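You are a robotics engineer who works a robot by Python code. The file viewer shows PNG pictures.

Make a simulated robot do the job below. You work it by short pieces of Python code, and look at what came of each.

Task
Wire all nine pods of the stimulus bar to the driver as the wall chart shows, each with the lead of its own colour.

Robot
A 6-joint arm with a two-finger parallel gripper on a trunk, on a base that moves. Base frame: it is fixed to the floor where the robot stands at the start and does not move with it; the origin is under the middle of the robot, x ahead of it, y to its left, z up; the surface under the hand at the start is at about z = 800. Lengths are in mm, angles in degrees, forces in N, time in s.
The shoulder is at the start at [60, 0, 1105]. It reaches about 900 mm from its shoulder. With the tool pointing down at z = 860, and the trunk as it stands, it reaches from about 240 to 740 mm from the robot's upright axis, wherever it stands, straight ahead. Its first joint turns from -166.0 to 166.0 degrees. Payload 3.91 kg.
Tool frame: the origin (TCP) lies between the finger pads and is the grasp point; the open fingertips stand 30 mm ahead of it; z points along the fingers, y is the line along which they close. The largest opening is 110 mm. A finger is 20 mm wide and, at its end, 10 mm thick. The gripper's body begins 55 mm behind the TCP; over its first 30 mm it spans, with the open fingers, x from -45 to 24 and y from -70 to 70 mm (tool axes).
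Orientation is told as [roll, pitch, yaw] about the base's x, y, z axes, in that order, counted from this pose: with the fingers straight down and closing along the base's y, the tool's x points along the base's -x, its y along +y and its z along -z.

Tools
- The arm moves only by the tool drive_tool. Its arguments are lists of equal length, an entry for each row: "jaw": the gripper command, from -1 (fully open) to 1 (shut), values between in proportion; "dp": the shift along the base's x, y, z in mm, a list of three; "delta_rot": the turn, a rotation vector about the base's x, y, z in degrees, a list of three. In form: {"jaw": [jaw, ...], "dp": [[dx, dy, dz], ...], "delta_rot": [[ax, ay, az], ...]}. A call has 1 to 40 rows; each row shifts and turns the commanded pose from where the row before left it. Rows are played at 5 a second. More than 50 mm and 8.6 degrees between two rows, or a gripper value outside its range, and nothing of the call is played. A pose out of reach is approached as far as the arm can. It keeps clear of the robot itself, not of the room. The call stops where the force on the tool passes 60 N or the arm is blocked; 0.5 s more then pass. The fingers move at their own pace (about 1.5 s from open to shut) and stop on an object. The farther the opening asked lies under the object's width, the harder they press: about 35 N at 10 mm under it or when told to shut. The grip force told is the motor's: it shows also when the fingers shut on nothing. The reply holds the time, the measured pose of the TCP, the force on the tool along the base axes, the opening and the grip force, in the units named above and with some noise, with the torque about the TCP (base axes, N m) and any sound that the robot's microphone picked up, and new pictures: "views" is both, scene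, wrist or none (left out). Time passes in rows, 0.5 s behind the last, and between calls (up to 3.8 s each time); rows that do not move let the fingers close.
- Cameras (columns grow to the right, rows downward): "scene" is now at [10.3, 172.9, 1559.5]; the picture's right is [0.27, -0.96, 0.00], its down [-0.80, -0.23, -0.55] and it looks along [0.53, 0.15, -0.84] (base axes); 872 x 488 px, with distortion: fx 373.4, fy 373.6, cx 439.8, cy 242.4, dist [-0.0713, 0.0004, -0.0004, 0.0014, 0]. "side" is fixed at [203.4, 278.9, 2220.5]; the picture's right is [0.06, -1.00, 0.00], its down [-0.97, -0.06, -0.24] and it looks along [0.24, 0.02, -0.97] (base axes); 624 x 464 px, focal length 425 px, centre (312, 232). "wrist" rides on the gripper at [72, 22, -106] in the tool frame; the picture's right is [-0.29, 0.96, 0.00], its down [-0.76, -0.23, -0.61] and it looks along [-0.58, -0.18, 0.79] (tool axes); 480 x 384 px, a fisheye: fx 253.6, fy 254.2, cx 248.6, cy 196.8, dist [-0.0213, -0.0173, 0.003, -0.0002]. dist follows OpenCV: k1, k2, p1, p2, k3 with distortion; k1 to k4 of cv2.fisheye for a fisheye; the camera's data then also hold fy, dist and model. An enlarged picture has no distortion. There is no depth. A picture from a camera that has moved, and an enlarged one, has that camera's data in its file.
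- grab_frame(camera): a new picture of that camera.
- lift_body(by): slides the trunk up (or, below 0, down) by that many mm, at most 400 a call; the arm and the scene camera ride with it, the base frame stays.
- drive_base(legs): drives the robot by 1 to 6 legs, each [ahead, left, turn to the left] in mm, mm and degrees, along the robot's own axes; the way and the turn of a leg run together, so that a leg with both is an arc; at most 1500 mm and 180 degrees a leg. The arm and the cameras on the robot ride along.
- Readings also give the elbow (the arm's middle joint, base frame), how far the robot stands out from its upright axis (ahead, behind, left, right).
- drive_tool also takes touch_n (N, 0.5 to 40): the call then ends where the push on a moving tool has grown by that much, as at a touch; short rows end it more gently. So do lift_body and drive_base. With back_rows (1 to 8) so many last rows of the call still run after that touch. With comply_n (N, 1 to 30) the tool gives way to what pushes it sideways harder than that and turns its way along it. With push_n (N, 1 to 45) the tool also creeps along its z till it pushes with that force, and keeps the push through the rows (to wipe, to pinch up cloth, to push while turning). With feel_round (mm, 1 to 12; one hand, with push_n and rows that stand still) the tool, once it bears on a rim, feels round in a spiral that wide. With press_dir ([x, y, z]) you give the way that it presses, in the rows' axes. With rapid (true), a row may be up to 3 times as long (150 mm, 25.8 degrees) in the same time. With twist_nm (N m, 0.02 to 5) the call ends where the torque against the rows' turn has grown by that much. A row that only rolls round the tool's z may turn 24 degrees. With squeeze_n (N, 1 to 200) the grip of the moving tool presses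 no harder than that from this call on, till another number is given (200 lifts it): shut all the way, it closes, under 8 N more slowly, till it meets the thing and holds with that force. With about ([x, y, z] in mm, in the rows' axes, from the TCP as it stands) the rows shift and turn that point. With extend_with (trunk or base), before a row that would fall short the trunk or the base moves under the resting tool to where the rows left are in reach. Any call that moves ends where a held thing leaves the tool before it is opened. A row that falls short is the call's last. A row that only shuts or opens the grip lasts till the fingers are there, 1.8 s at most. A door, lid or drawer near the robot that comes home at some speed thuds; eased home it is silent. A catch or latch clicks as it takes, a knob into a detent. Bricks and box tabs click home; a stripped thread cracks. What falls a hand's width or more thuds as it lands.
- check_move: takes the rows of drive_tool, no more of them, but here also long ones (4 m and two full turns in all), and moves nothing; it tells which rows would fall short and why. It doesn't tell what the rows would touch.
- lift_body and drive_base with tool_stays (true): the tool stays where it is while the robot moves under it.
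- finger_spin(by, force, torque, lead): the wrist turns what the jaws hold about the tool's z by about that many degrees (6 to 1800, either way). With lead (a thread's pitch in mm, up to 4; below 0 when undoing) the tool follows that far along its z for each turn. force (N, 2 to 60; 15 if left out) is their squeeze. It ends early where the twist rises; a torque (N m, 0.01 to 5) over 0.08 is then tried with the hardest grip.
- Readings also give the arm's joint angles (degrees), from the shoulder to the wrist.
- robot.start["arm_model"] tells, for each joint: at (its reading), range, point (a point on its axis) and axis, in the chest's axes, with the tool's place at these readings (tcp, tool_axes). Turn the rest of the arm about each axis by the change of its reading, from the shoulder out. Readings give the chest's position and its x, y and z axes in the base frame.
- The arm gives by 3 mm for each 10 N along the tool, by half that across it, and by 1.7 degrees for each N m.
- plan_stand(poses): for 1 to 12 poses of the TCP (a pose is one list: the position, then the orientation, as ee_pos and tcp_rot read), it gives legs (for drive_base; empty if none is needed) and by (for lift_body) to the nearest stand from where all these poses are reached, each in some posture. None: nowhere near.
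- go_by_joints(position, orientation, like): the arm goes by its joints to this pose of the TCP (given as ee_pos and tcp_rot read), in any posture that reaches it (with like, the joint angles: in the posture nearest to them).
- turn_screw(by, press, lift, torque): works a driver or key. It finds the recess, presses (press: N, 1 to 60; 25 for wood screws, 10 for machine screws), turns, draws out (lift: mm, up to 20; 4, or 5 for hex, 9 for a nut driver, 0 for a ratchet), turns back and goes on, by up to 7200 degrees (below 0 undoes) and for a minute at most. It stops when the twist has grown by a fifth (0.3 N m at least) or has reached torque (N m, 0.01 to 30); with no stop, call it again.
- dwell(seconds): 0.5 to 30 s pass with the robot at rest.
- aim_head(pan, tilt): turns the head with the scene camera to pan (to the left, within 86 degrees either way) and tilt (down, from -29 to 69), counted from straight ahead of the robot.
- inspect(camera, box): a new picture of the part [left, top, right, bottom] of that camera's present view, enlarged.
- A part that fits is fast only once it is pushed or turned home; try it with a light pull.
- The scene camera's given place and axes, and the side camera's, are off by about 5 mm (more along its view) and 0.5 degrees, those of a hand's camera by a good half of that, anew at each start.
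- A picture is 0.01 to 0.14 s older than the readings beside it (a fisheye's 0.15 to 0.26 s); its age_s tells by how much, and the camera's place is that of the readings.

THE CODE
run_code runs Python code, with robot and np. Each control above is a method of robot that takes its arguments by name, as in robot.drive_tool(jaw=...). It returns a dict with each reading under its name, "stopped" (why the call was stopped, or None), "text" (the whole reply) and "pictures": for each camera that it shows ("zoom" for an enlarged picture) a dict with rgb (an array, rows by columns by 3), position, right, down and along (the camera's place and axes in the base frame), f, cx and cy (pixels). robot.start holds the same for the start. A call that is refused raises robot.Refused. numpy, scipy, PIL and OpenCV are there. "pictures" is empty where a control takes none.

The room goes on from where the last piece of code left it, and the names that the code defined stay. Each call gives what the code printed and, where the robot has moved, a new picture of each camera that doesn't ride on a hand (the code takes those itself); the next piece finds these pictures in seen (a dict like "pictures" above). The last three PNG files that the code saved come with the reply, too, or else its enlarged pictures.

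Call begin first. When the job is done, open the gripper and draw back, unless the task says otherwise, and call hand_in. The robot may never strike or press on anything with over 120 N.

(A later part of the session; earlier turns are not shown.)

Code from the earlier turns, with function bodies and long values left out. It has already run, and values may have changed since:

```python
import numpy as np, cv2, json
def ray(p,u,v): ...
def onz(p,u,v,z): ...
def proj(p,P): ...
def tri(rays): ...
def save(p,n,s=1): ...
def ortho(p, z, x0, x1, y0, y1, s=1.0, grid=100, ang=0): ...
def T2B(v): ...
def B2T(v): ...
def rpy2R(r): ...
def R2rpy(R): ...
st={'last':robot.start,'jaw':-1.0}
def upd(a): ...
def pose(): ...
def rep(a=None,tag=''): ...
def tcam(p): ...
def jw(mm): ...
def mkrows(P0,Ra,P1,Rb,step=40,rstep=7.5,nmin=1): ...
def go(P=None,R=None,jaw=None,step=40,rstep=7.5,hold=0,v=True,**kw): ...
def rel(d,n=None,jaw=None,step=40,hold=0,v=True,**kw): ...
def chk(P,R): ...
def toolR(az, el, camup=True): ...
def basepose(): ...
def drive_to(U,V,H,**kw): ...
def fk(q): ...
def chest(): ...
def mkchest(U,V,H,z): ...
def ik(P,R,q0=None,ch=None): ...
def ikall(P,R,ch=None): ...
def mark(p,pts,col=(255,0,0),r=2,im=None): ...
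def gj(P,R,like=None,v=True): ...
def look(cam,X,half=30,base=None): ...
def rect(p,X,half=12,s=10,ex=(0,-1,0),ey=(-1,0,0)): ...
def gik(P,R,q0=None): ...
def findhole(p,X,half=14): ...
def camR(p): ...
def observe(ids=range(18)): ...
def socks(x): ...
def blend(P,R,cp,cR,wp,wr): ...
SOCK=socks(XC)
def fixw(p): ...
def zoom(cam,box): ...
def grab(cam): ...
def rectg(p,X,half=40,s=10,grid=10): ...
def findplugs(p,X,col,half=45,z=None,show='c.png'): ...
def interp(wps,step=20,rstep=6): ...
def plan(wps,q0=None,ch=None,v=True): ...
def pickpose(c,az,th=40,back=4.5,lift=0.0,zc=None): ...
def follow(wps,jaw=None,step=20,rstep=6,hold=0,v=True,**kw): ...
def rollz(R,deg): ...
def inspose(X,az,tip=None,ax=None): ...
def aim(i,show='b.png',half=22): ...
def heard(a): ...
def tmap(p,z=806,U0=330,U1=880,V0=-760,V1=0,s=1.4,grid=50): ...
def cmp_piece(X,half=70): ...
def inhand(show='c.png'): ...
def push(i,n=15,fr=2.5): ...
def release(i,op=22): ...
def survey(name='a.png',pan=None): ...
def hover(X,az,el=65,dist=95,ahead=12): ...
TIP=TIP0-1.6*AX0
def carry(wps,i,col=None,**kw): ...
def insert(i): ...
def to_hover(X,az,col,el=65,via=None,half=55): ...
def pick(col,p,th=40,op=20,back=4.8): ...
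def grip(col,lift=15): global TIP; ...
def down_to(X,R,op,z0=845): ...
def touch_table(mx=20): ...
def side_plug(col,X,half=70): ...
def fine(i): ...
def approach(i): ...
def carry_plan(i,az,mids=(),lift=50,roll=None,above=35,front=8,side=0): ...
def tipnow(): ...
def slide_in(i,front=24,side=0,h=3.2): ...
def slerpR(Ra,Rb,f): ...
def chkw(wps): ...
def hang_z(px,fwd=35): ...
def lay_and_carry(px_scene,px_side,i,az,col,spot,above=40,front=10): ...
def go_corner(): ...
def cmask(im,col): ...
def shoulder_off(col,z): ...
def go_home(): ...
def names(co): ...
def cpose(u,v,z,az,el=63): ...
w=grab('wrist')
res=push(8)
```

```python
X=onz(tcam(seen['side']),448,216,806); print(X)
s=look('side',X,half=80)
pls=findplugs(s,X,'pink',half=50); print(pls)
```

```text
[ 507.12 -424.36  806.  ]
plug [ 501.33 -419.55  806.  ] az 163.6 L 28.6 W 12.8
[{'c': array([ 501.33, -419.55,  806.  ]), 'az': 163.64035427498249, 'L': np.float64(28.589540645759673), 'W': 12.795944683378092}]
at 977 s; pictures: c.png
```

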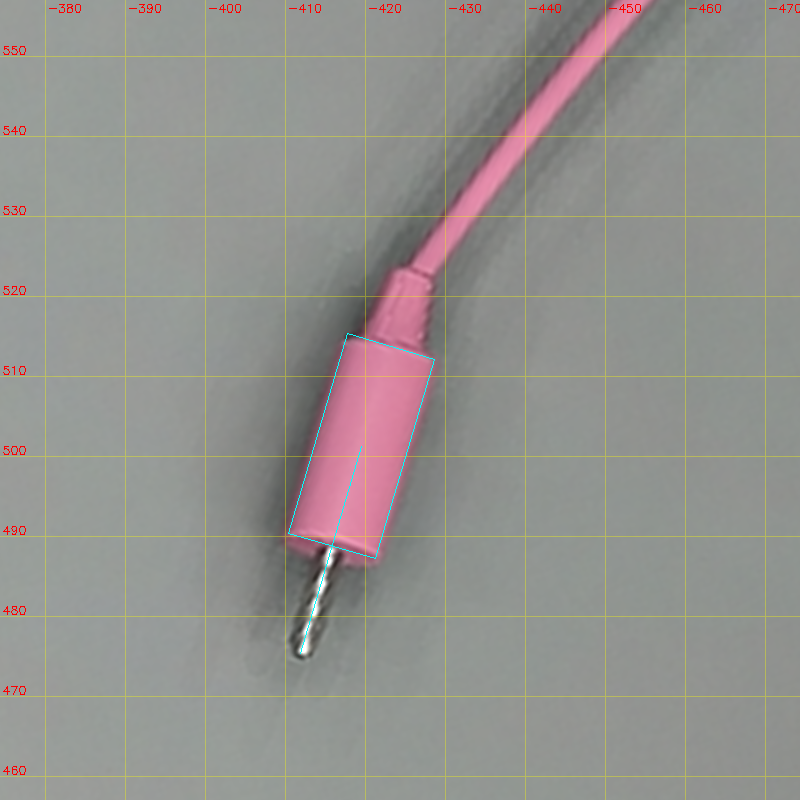

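```python
p=pls[0]; X=p['c'].copy(); P,R=pose()
Rv=toolR(p['az'],90,True)
wps=[(P+[-30,0,25],R),(np.array([535,-490,935.]),slerpR(R,Rv,0.65)),(np.array([X[0],X[1],890.]),Rv),(np.array([X[0],X[1],850.]),Rv)]
r=plan([pose()]+wps)
if r['err']<1 and r['jump']<30:
    follow(wps,jaw=jw(24),step=18,hold=2)
    w=grab('wrist'); save(w,'a.png',2)
    pl=findplugs(w,X,'pink',half=40); print(pl)
```

```text
err 0.0 min|q6| 21 jump 23 lowbody 905 umax 649 min [   2.   43.    0.   83.   -0.   21. -105.] max [28. 55.  0. 93. 74. 40. 14.] end [ 2. 54.  0. 90. -0. 36. 14.]
 P [ 501.12 -419.5   849.4 ] z [ 0. -0. -1.] x [-0.96  0.28 -0.01] F [ 0.17  0.36 -0.7 ] open 24.2 0.0 q [2, 54, 0, 90, 0, 35, 14]  
plug [ 497.91 -417.2   806.  ] az 163.9 L 28.8 W 12.2
[{'c': array([ 497.91, -417.2 ,  806.  ]), 'az': 163.86091759619845, 'L': np.float64(28.779155615995997), 'W': 12.240881046630046}]
at 982 s; pictures: scene, side, a.png, c.png
```

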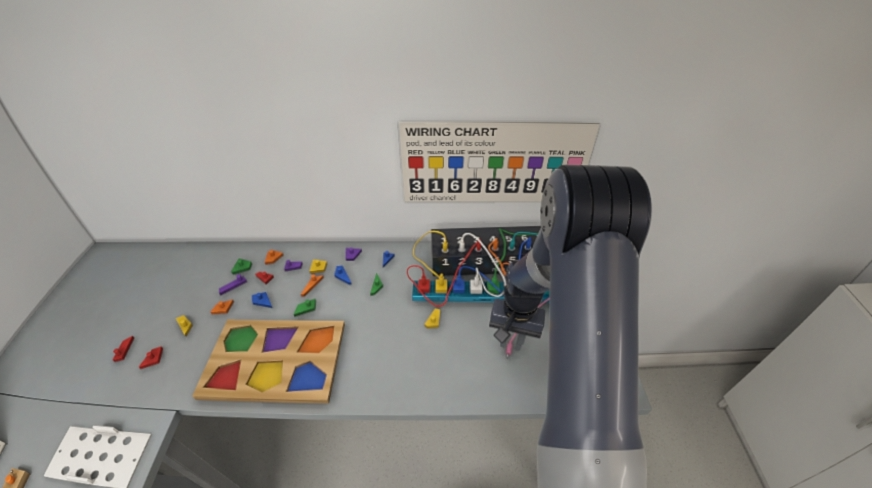

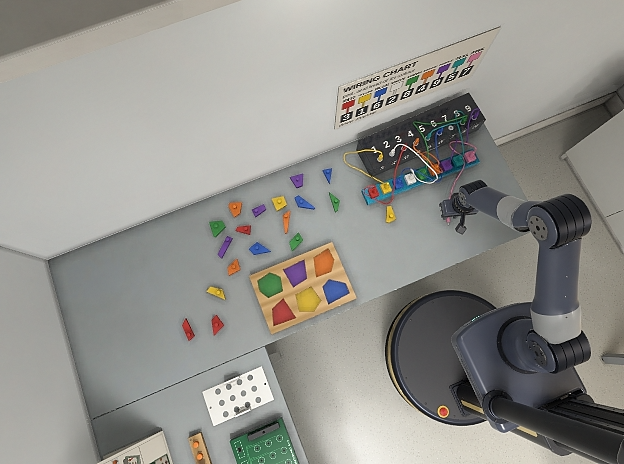

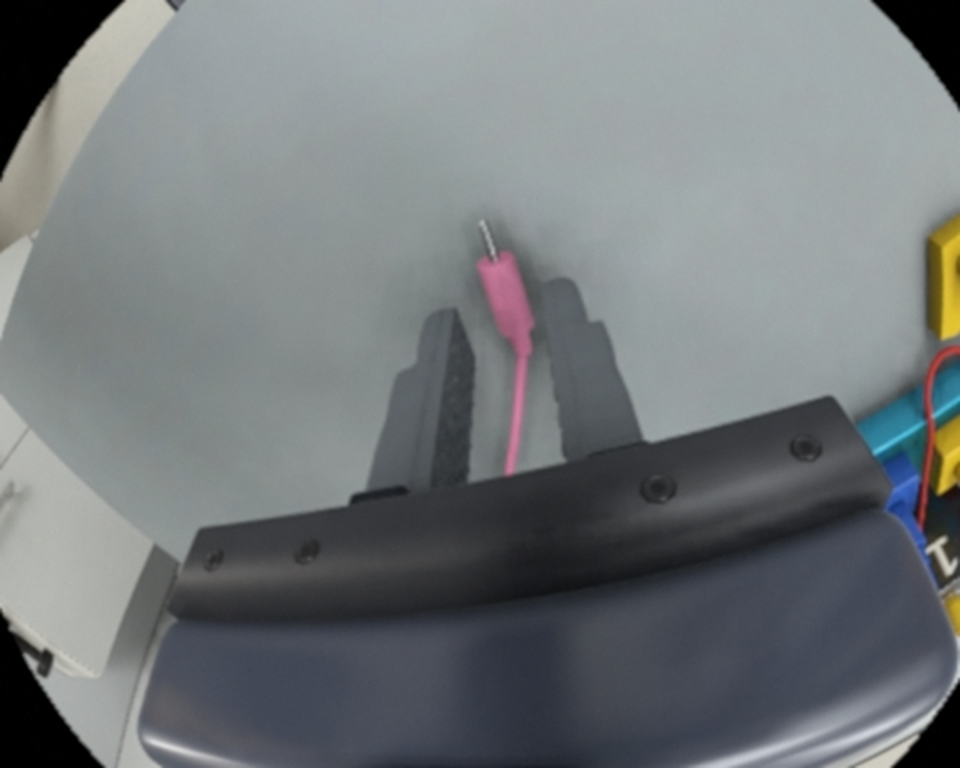

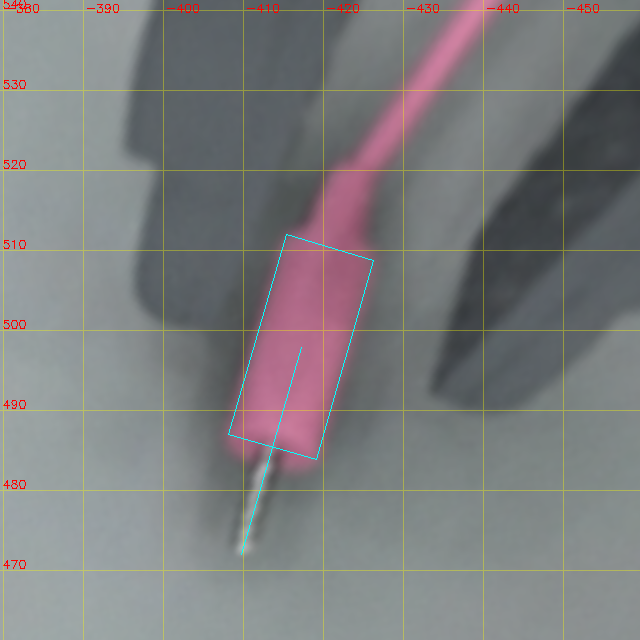

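```python
P,R=pose()
rel([497.9-P[0],-417.2-P[1],-10],n=1,hold=1)
touch_table(12)
rel([0,0,1.5],n=1,hold=1,v=False)
rel([0,0,0],n=1,jaw=jw(4),hold=5,squeeze_n=15)
P,R=pose(); zz=P[2]
Rv=toolR(170,90,True)
if st['last']['opening']>9:
    follow([(P+[0,0,5],R),(np.array([440,-510,zz+5]),Rv),(np.array([440,-510,zz+0.3]),Rv)],step=12,hold=2,touch_n=8)
    rel([0,0,0],n=1,jaw=jw(22),hold=4,squeeze_n=200)
    rel([0,0,35],step=15,hold=1)
    pl=to_hover(np.array([440,-510,806.]),170,'pink'); print(pl)
```

```text
P [ 498.14 -418.08  839.8 ] z [ 0.01 -0.   -1.  ] x [-0.96  0.28 -0.01] F [0.  0.  0.1] open 24.2 0.1 q [2, 55, 0, 91, 0, 34, 15]  
tips [ 496.99 -417.25  799.65] True
 P [ 498.11 -416.52  831.1 ] z [-0. -0. -1.] x [-0.96  0.28  0.  ] F [ 0.67 -0.21  0.1 ] open 10.9 15.3 q [2, 56, 0, 90, 0, 33, 15]  
 P [ 440.45 -510.45  832.  ] z [-0. -0. -1.] x [-0.99  0.17  0.  ] F [0.67 0.01 0.3 ] open 10.9 14.8 q [16, 53, 0, 99, 0, 28, -6]  
 P [ 440.54 -510.26  831.7 ] z [ 0.01 -0.   -1.  ] x [-0.99  0.17 -0.01] F [-0.36  0.17 -1.  ] open 21.9 0.0 q [16, 53, 0, 99, 0, 27, -6]  
 P [ 441.56 -509.98  865.9 ] z [ 0.01 -0.   -1.  ] x [-0.99  0.17 -0.01] F [ 0.72 -0.12  0.1 ] open 21.9 0.1 q [16, 48, 0, 100, 0, 31, -6]  
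err 0.0 min|q6| 31 jump 13 lowbody 921 umax 582 min [14. 48.  0. 69. -2. 31. -5.] max [ 15.  60.   0. 100.  -0.  80.  -3.] end [14. 60.  0. 69. -2. 76. -3.]
plug [ 443.61 -510.64  806.  ] az 174.9 L 27.1 W 12.4
[{'c': array([ 443.61, -510.64,  806.  ]), 'az': 174.94802186374247, 'L': np.float64(27.055996577086407), 'W': 12.392811645588353}]
at 999 s; pictures: scene, side, a.png, c.png
```

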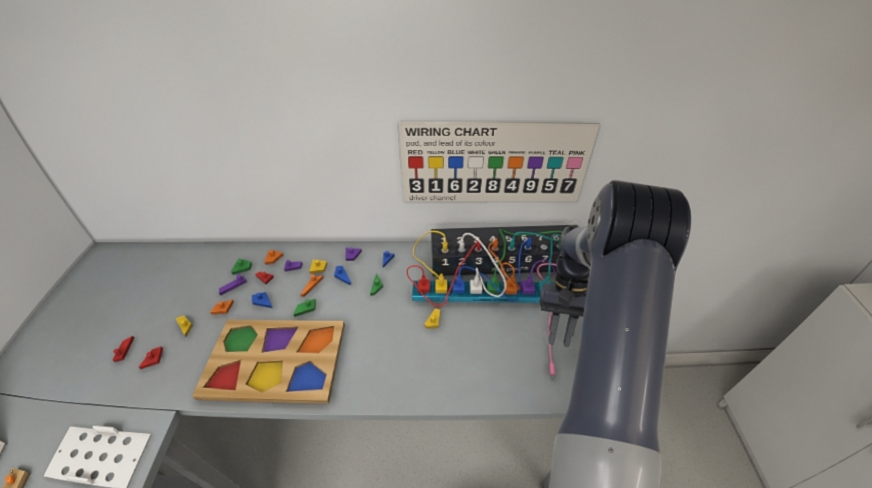

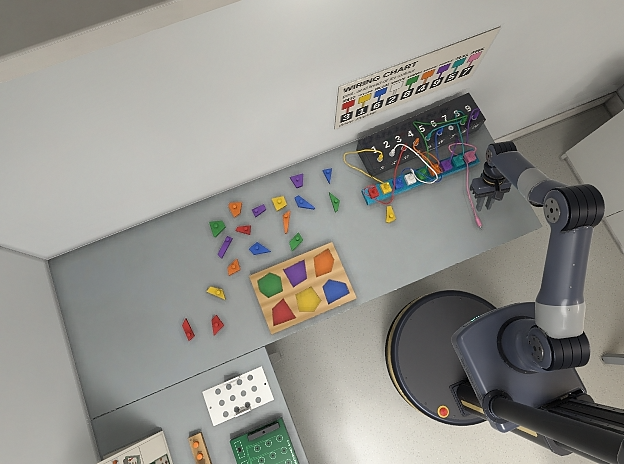

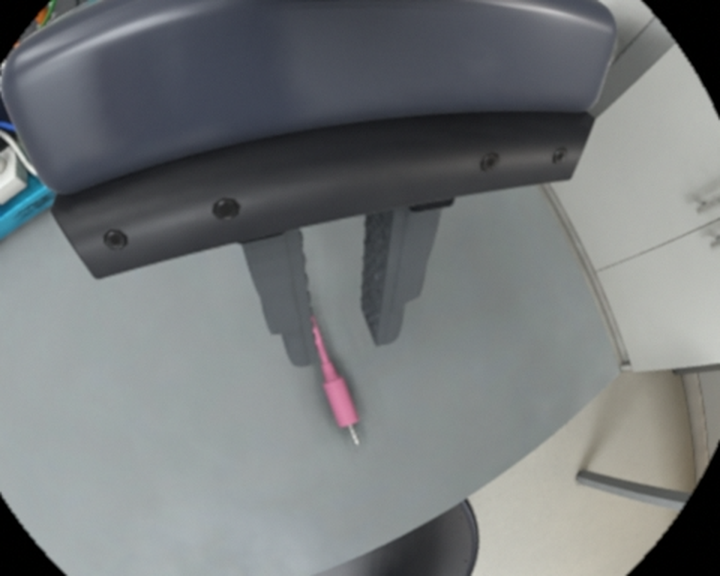

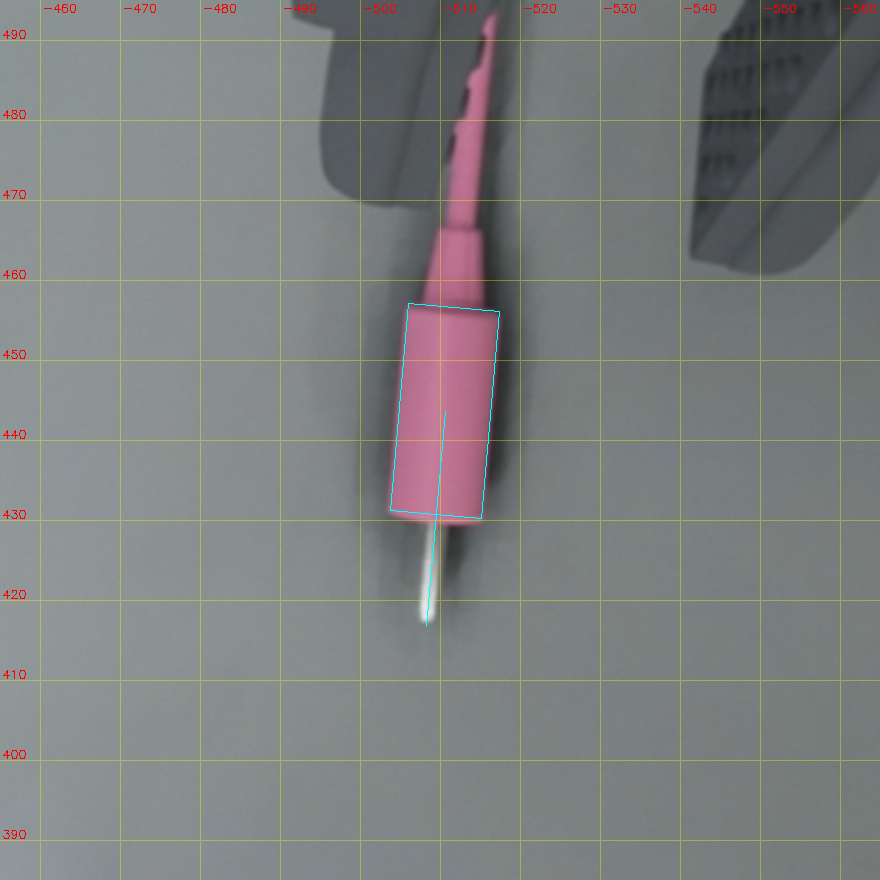

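```python
ok=pick('pink',pl[0]) and grip('pink')
print(ok,TIP)
if ok:
    wps,r=carry_plan(15,8,lift=35,mids=[(540,-520,940),(640,-535,1000)],above=55,front=25)
    for P,R in wps: print(np.round(P),np.round(R[:,2],2),np.round(P+R@TIP))
    if r['err']<1 and r['jump']<30:
        carry(wps,15,'pink')
        survey('a.png')
```

```text
err 0.0 min|q6| 75 jump 6 lowbody 848 umax 581 min [12. 60.  0. 54. -6. 75. -6.] max [ 15.  77.   0.  69.  -2. 100.  -4.] end [12. 77.  0. 54. -6. 99. -6.]
resid [ -1.05  -2.47 -17.35]
corner [ 448.02 -511.32  800.1 ] True off -0.35
 P [ 464.02 -512.38  842.4 ] z [-0.77  0.06 -0.64] x [-0.64  0.05  0.77] F [-0.67 -0.01 -1.1 ] open 10.4 35.5 q [12, 77, 0, 54, -6, 98, -6]  
held off -0.35
True [14.28  0.4  49.63]
err 0.0 min|q6| 25 jump 6 lowbody 847 umax 786 min [ 12.  47.   0.  54.  -6.  25. -53.] max [ 17.  77.   0.  72.  37. 101.  -6.] end [ 16.  68.   0.  54.  37.  25. -53.]
[ 464. -512.  877.] [-0.77  0.06 -0.64] [ 417. -508.  857.]
[ 524. -518.  927.] [-0.4   0.04 -0.91] [ 491. -516.  887.]
[ 540. -520.  940.] [-0.28  0.04 -0.96] [ 512. -518.  897.]
[ 588. -527.  969.] [ 0.05  0.05 -1.  ] [ 576. -525.  919.]
[ 640. -535. 1000.] [ 0.4   0.07 -0.91] [ 647. -533.  949.]
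[ 656. -537.  997.] [ 0.49  0.07 -0.87] [ 668. -534.  946.]
[ 731. -547.  981.] [ 0.64  0.09 -0.77] [ 752. -544.  933.]
 P [ 732.39 -548.09  980.1 ] z [ 0.64  0.09 -0.76] x [-0.75 -0.11 -0.65] F [0.27 0.09 0.1 ] open 10.4 35.5 q [17, 58, 0, 61, 36, 28, -52]  
shoulder -0.55
hole [ 776.88 -543.59  878.42] 0.96 tip [ 752.89 -544.93  932.78] off [ 23.99   1.34 -54.36] ax [ 0.01  0.   -1.  ]
at 1014 s; pictures: scene, side, c.png, b.png, a.png
```

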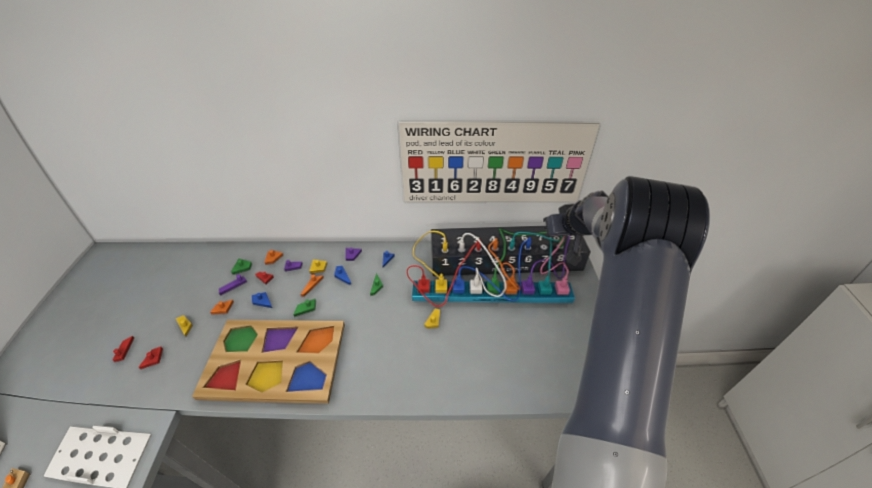

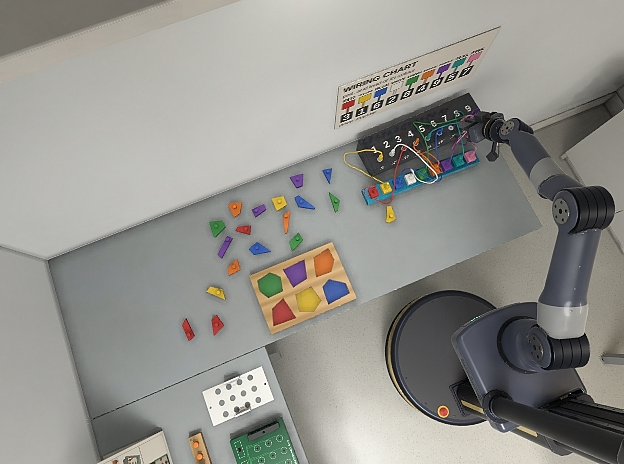

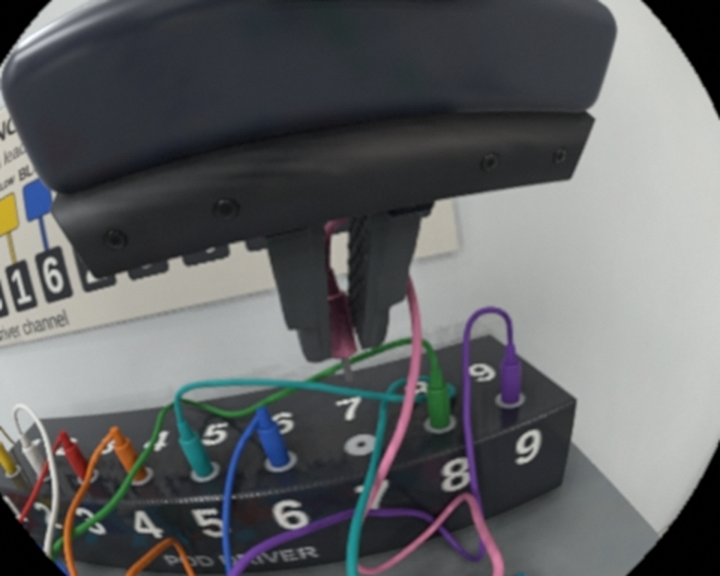

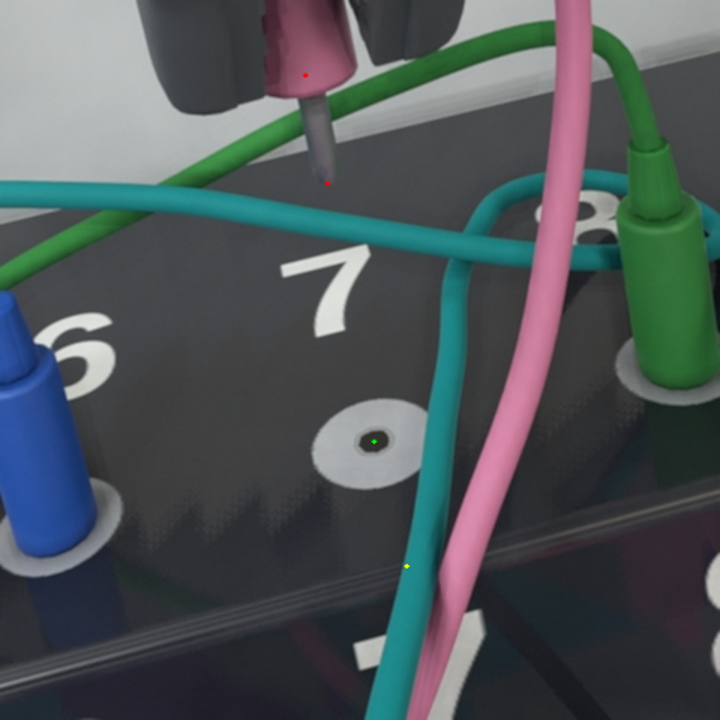

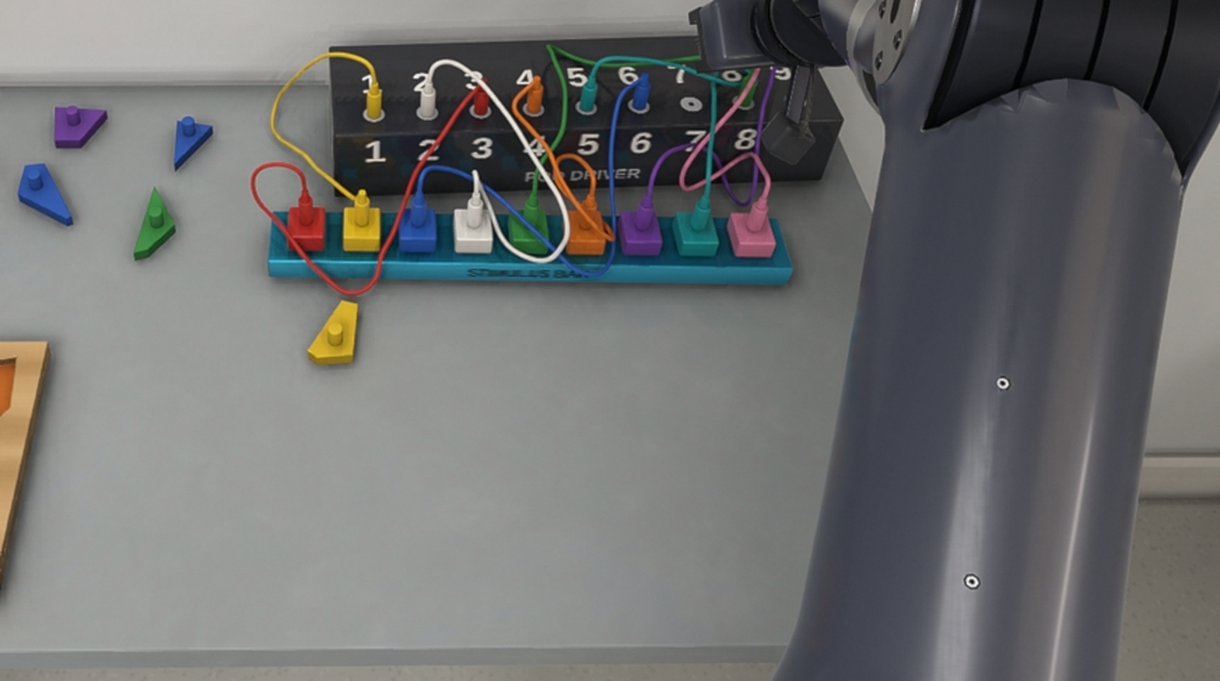

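```python
t=tipnow(); print(t)
S=SOCK[15]
d=np.array([S[0]-18,S[1]+11,t[2]])-t
rel(d,step=8,hold=1)
t=tipnow()
a=rel([S[0]-18-t[0],S[1]+11-t[1],S[2]+22-t[2]],step=4,hold=2,touch_n=5)
print(tipnow())
w=grab('wrist'); save(w['rgb'][::-1,::-1].copy(),'a.png',2)
aim(15,'b.png',half=30)
```

```text
[ 752.89 -544.93  932.78]
 P [ 738.01 -535.37  981.5 ] z [ 0.64  0.09 -0.76] x [-0.75 -0.11 -0.65] F [ 0.33 -0.71 -0.7 ] open 10.4 34.8 q [15, 58, 0, 60, 34, 28, -49]  
 P [ 738.36 -532.77  947.6 ] z [ 0.64  0.09 -0.76] x [-0.75 -0.11 -0.65] F [-0.4   0.08 -0.1 ] open 10.4 35.2 q [15, 61, 0, 61, 38, 25, -53]  
[ 758.77 -530.3   900.63]
hole [ 777.01 -543.07  878.58] 0.96 tip [ 758.77 -530.3   900.63] off [ 18.24 -12.77 -22.05] ax [ 0.01  0.   -1.  ]
at 1017 s; pictures: scene, side, a.png, b.png
```

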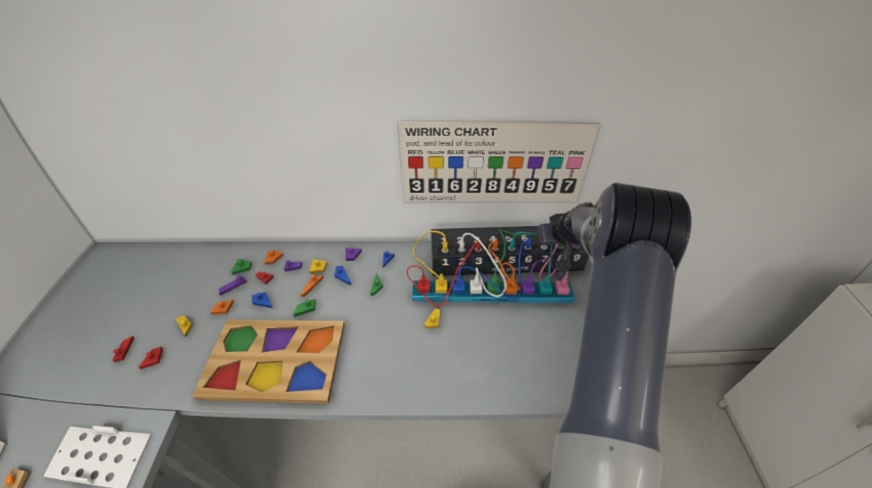

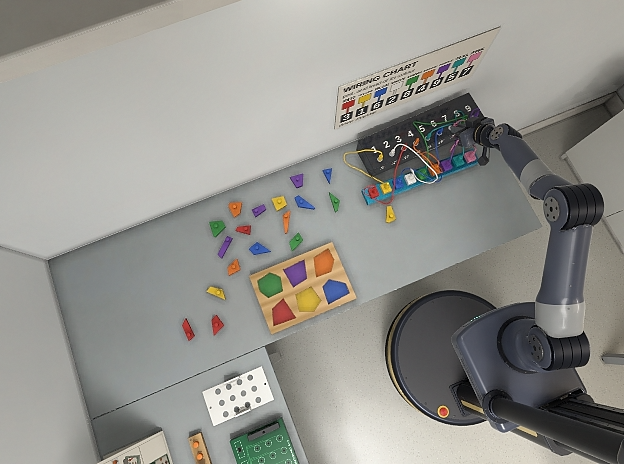

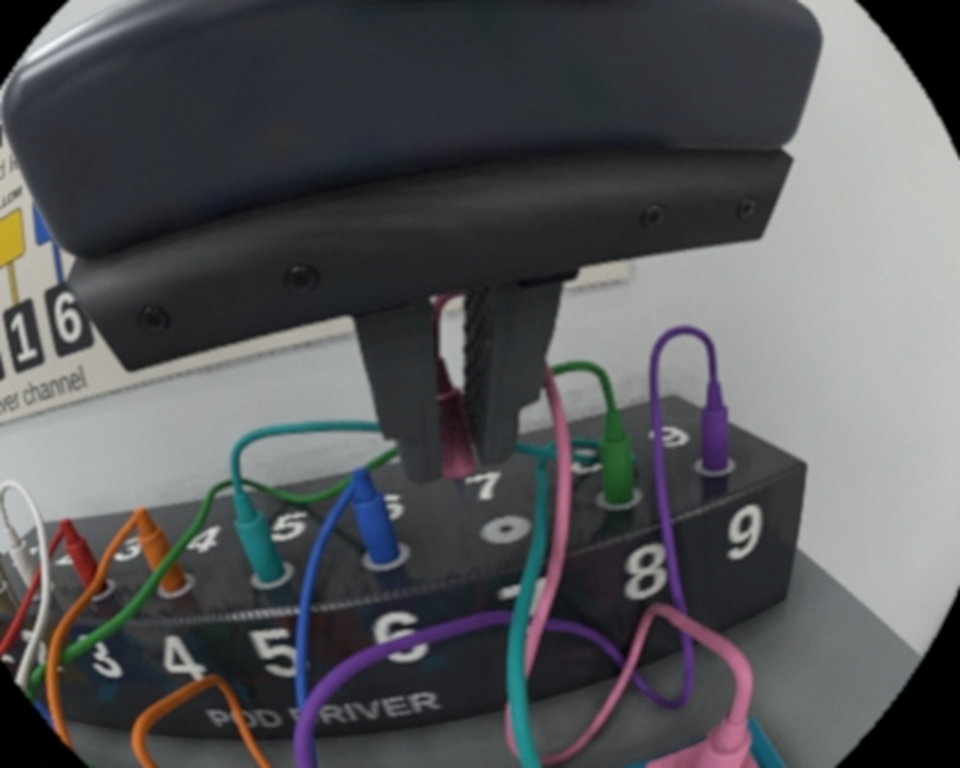

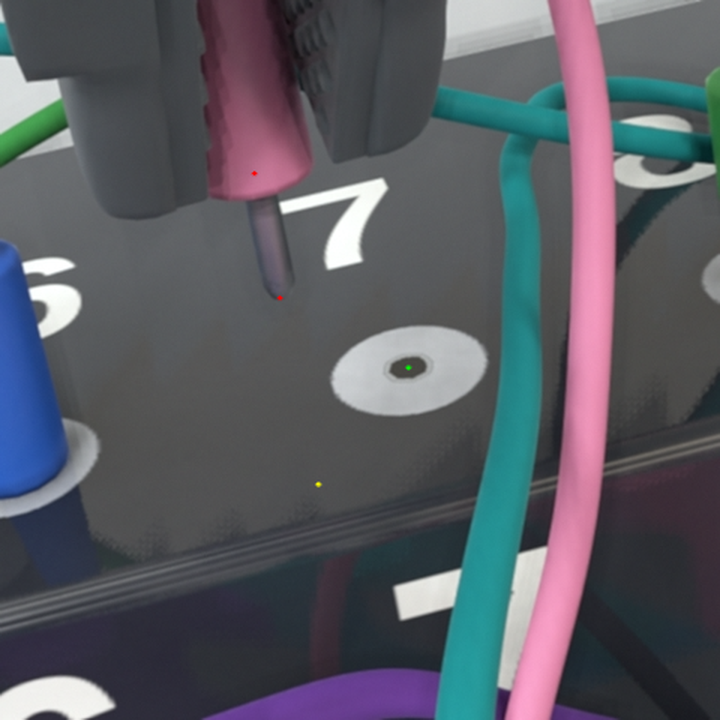

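```python
t=tipnow()
a=rel([S[0]-16-t[0],S[1]+10-t[1],S[2]+4-t[2]],step=3,hold=1,touch_n=5)
t=tipnow()
a=rel([S[0]-t[0],S[1]-t[1],S[2]+3.3-t[2]],step=3,hold=2,touch_n=5)
fine(15)
w=grab('wrist'); save(w['rgb'][::-1,::-1].copy(),'a.png',2)
aim(15,'b.png',half=30)
s=look('scene',S+[0,0,15],half=70); save(s,'c.png')
```

```text
P [ 739.87 -537.04  929.7 ] z [ 0.64  0.09 -0.76] x [-0.75 -0.11 -0.65] F [-0.77  0.48 -0.2 ] open 10.4 35.1 q [16, 64, 0, 60, 40, 24, -56]  
 P [ 755.95 -547.92  928.3 ] z [ 0.64  0.09 -0.76] x [-0.75 -0.11 -0.65] F [ 0.26  0.54 -0.6 ] open 10.4 35.4 q [16, 66, 0, 55, 37, 26, -52]  
hole [ 776.86 -544.09  878.37] 0.95 tip [ 776.83 -544.19  881.5 ] off [ 0.02  0.09 -3.13] ax [ 0.01  0.   -1.  ]
hole [ 776.86 -544.09  878.37] 0.94 tip [ 776.83 -544.19  881.5 ] off [ 0.02  0.09 -3.13] ax [ 0.01  0.   -1.  ]
at 1021 s; pictures: scene, side, a.png, b.png, c.png
```

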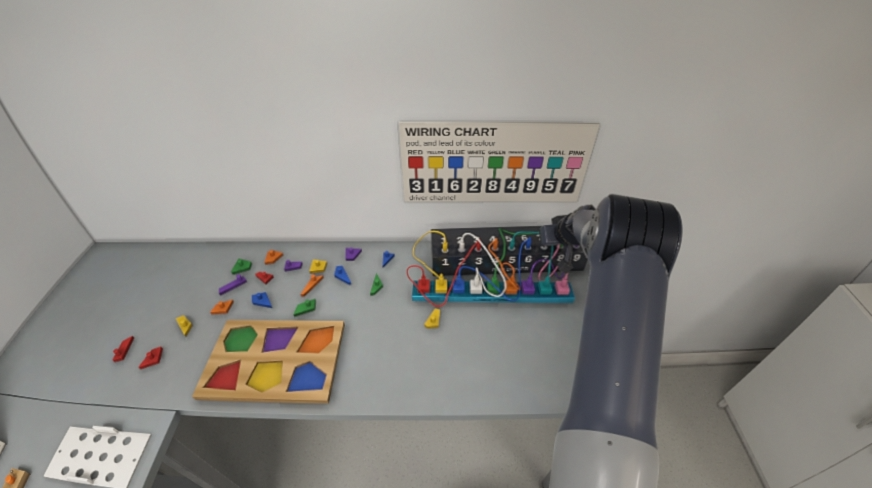

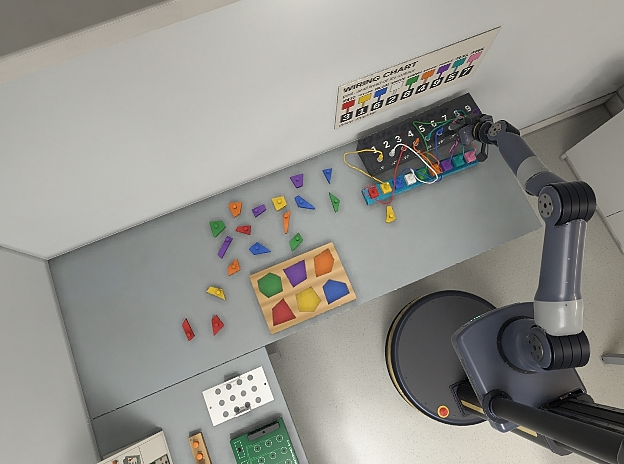

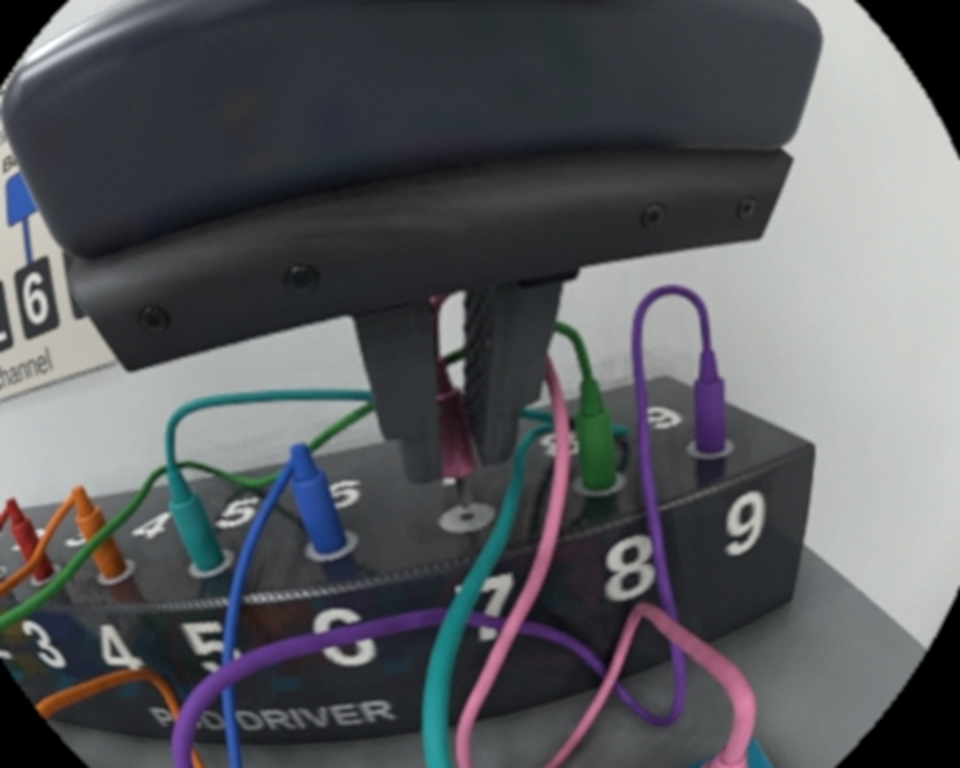

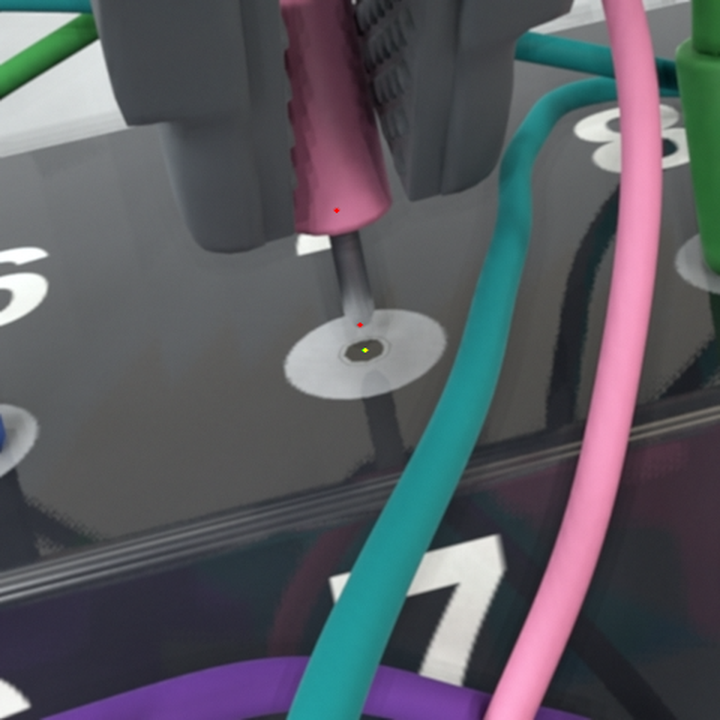

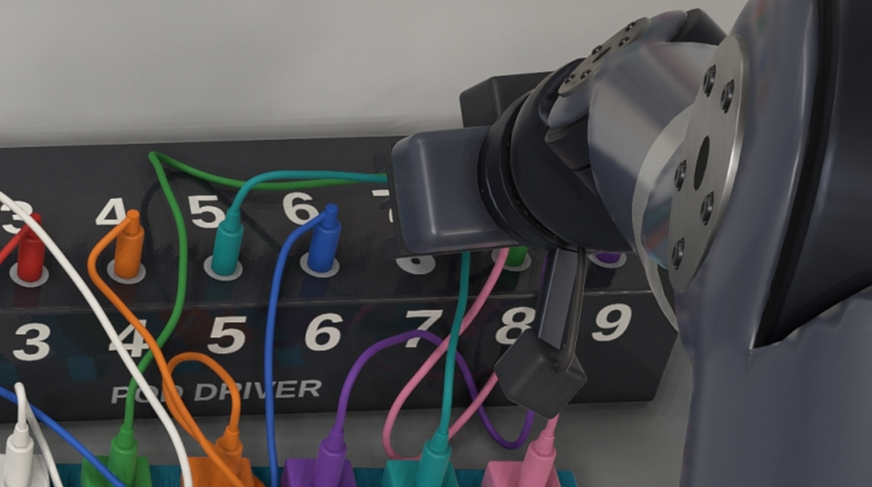

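```python
res=push(15); print(res)
w=grab('wrist'); save(w['rgb'][::-1,::-1].copy(),'a.png',2)
```

```text
['mean force: [-0.5, -0.27, 7.02]', 'the tool went since the first touch: [-1.5, -0.4, -5.8]', 'heard: snap'] stopped in row 3: it sank and bears again, or is held from two sides; the commanded pose is now the measured one
depth [ 2.5  -0.17 14.04] ax [ 0.01  0.   -1.  ] F [-1.3, -1.6, 1.9]
True
at 1033 s; pictures: scene, side, b.png, a.png
```

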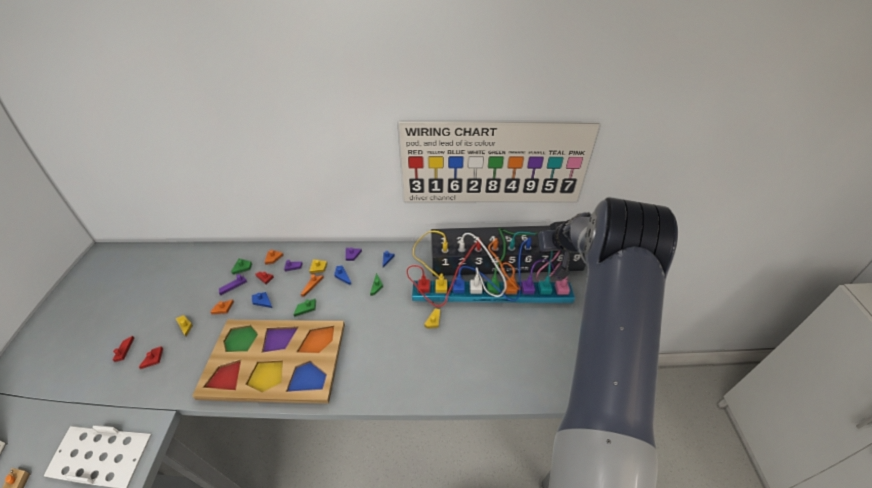

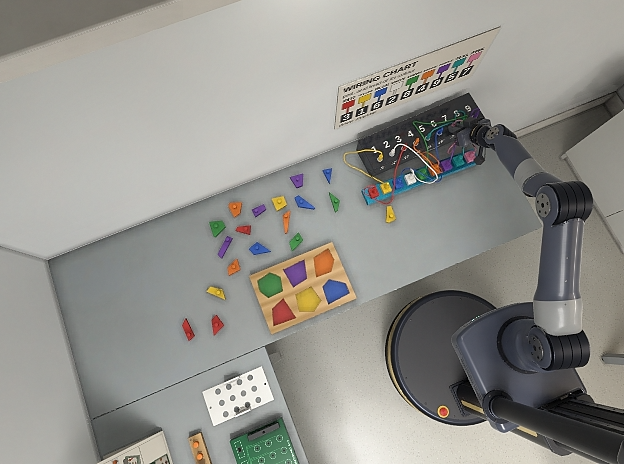

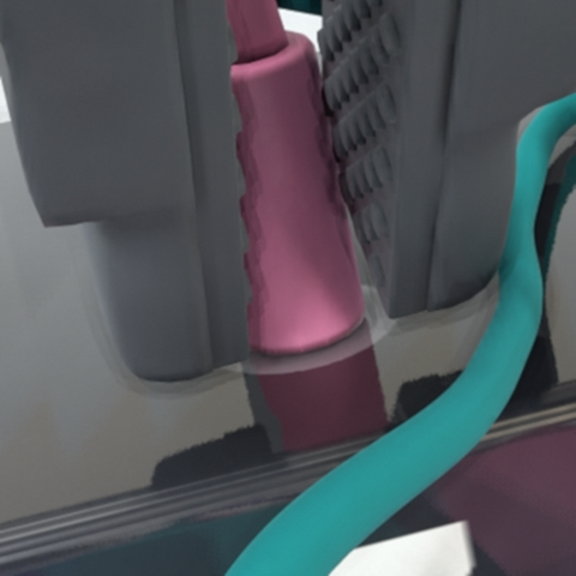

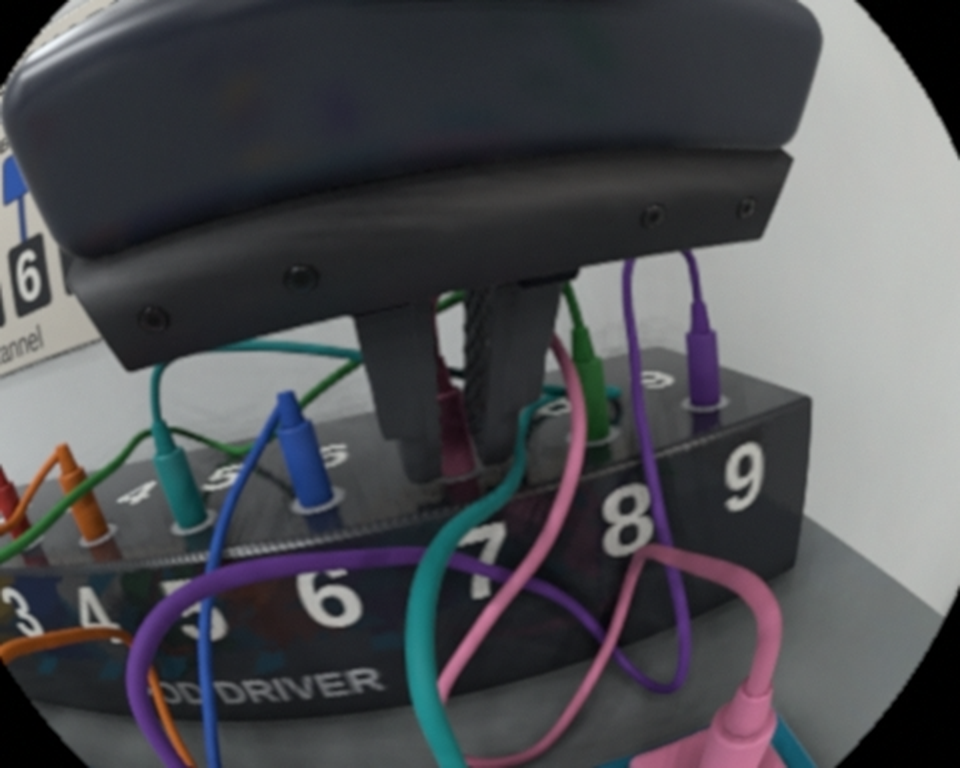

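```python
release(15,op=20)
w=grab('wrist'); save(w['rgb'][::-1,::-1].copy(),'a.png',2)
```

```text
P [ 723.62 -550.67  949.9 ] z [ 0.65  0.08 -0.76] x [-0.75 -0.09 -0.65] F [ 0.19 -0.53  0.2 ] open 19.4 0.1 q [17, 60, 0, 64, 41, 24, -57]  
[]
at 1035 s; pictures: scene, side, c.png, a.png
```

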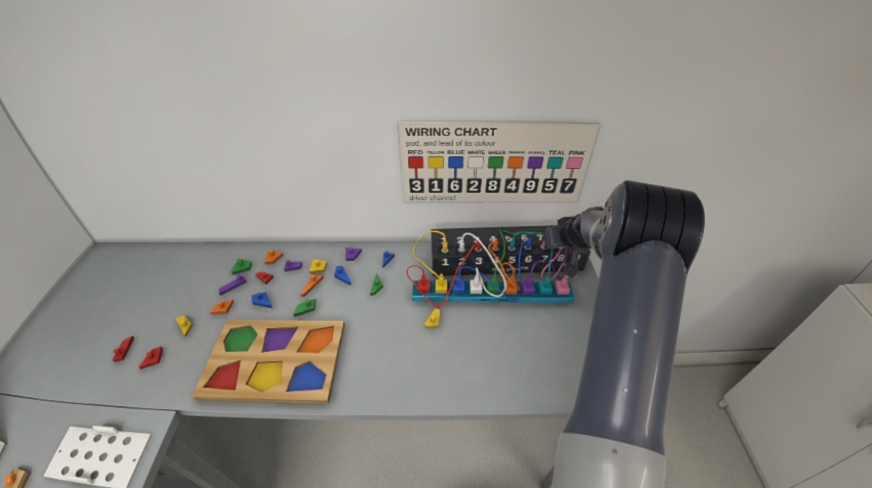

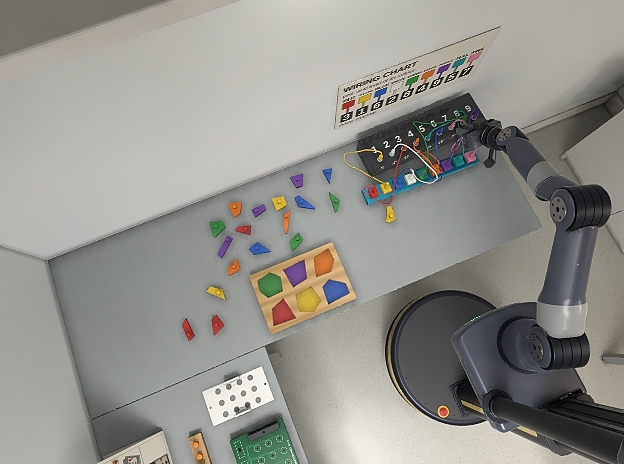

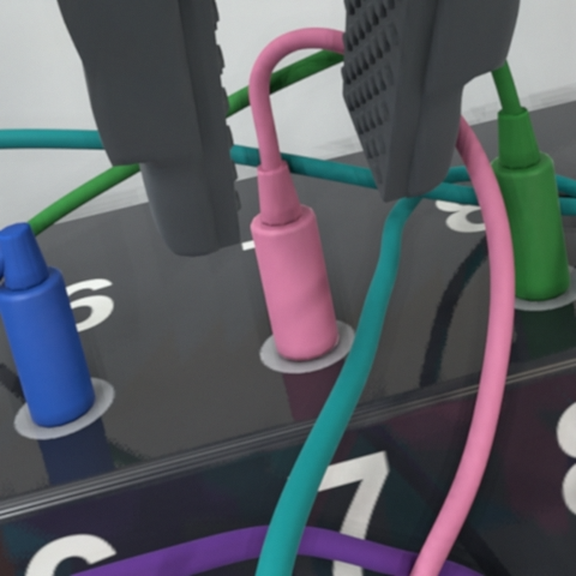

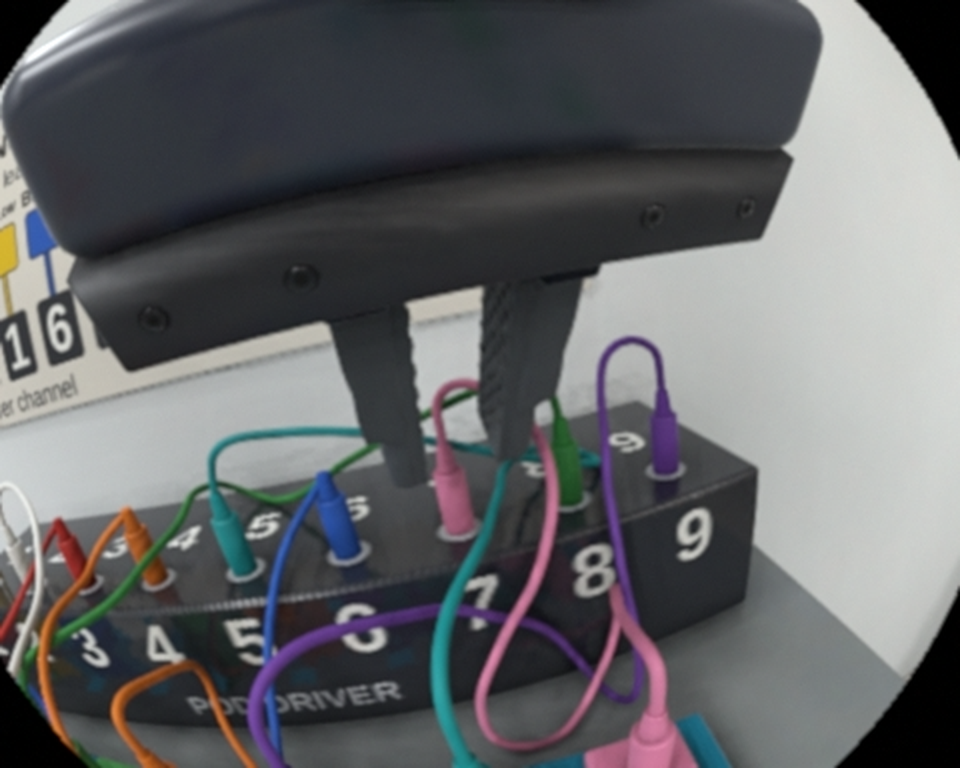

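```python
P,R=pose()
Ri=toolR(0,55,False)
wps=[(P-R[:,2]*30+[0,0,10],R),(np.array([650,-540,995.]),Ri),(np.array([615,-530,965.]),Ri)]
r=plan([pose()]+wps)
def shots(names,specs):
    for nm,(X,h) in zip(names,specs):
        z_=look('wrist',np.array(X,float),half=h); save(z_['rgb'][::-1,::-1].copy(),nm,1.6)
if r['err']<1 and r['jump']<30:
    follow(wps,step=12,hold=3,touch_n=6)
    shots(['a.png','b.png'],[((776,-565,893),85),((670,-510,853),85)])
```

```text
err 0.0 min|q6| 16 jump 11 lowbody 971 umax 753 min [ 16.  45.   0.  64.  24.  16. -57.] max [ 18.  60.   0.  88.  41.  25. -36.] end [ 16.  45.   0.  88.  35.  16. -47.]
 P [ 615.37 -528.84  965.1 ] z [ 0.58  0.   -0.82] x [-0.82 -0.   -0.58] F [ 0.09 -0.04 -0.7 ] open 19.4 0.1 q [16, 45, 0, 88, 36, 16, -49]
at 1042 s; pictures: scene, side, a.png, b.png
```

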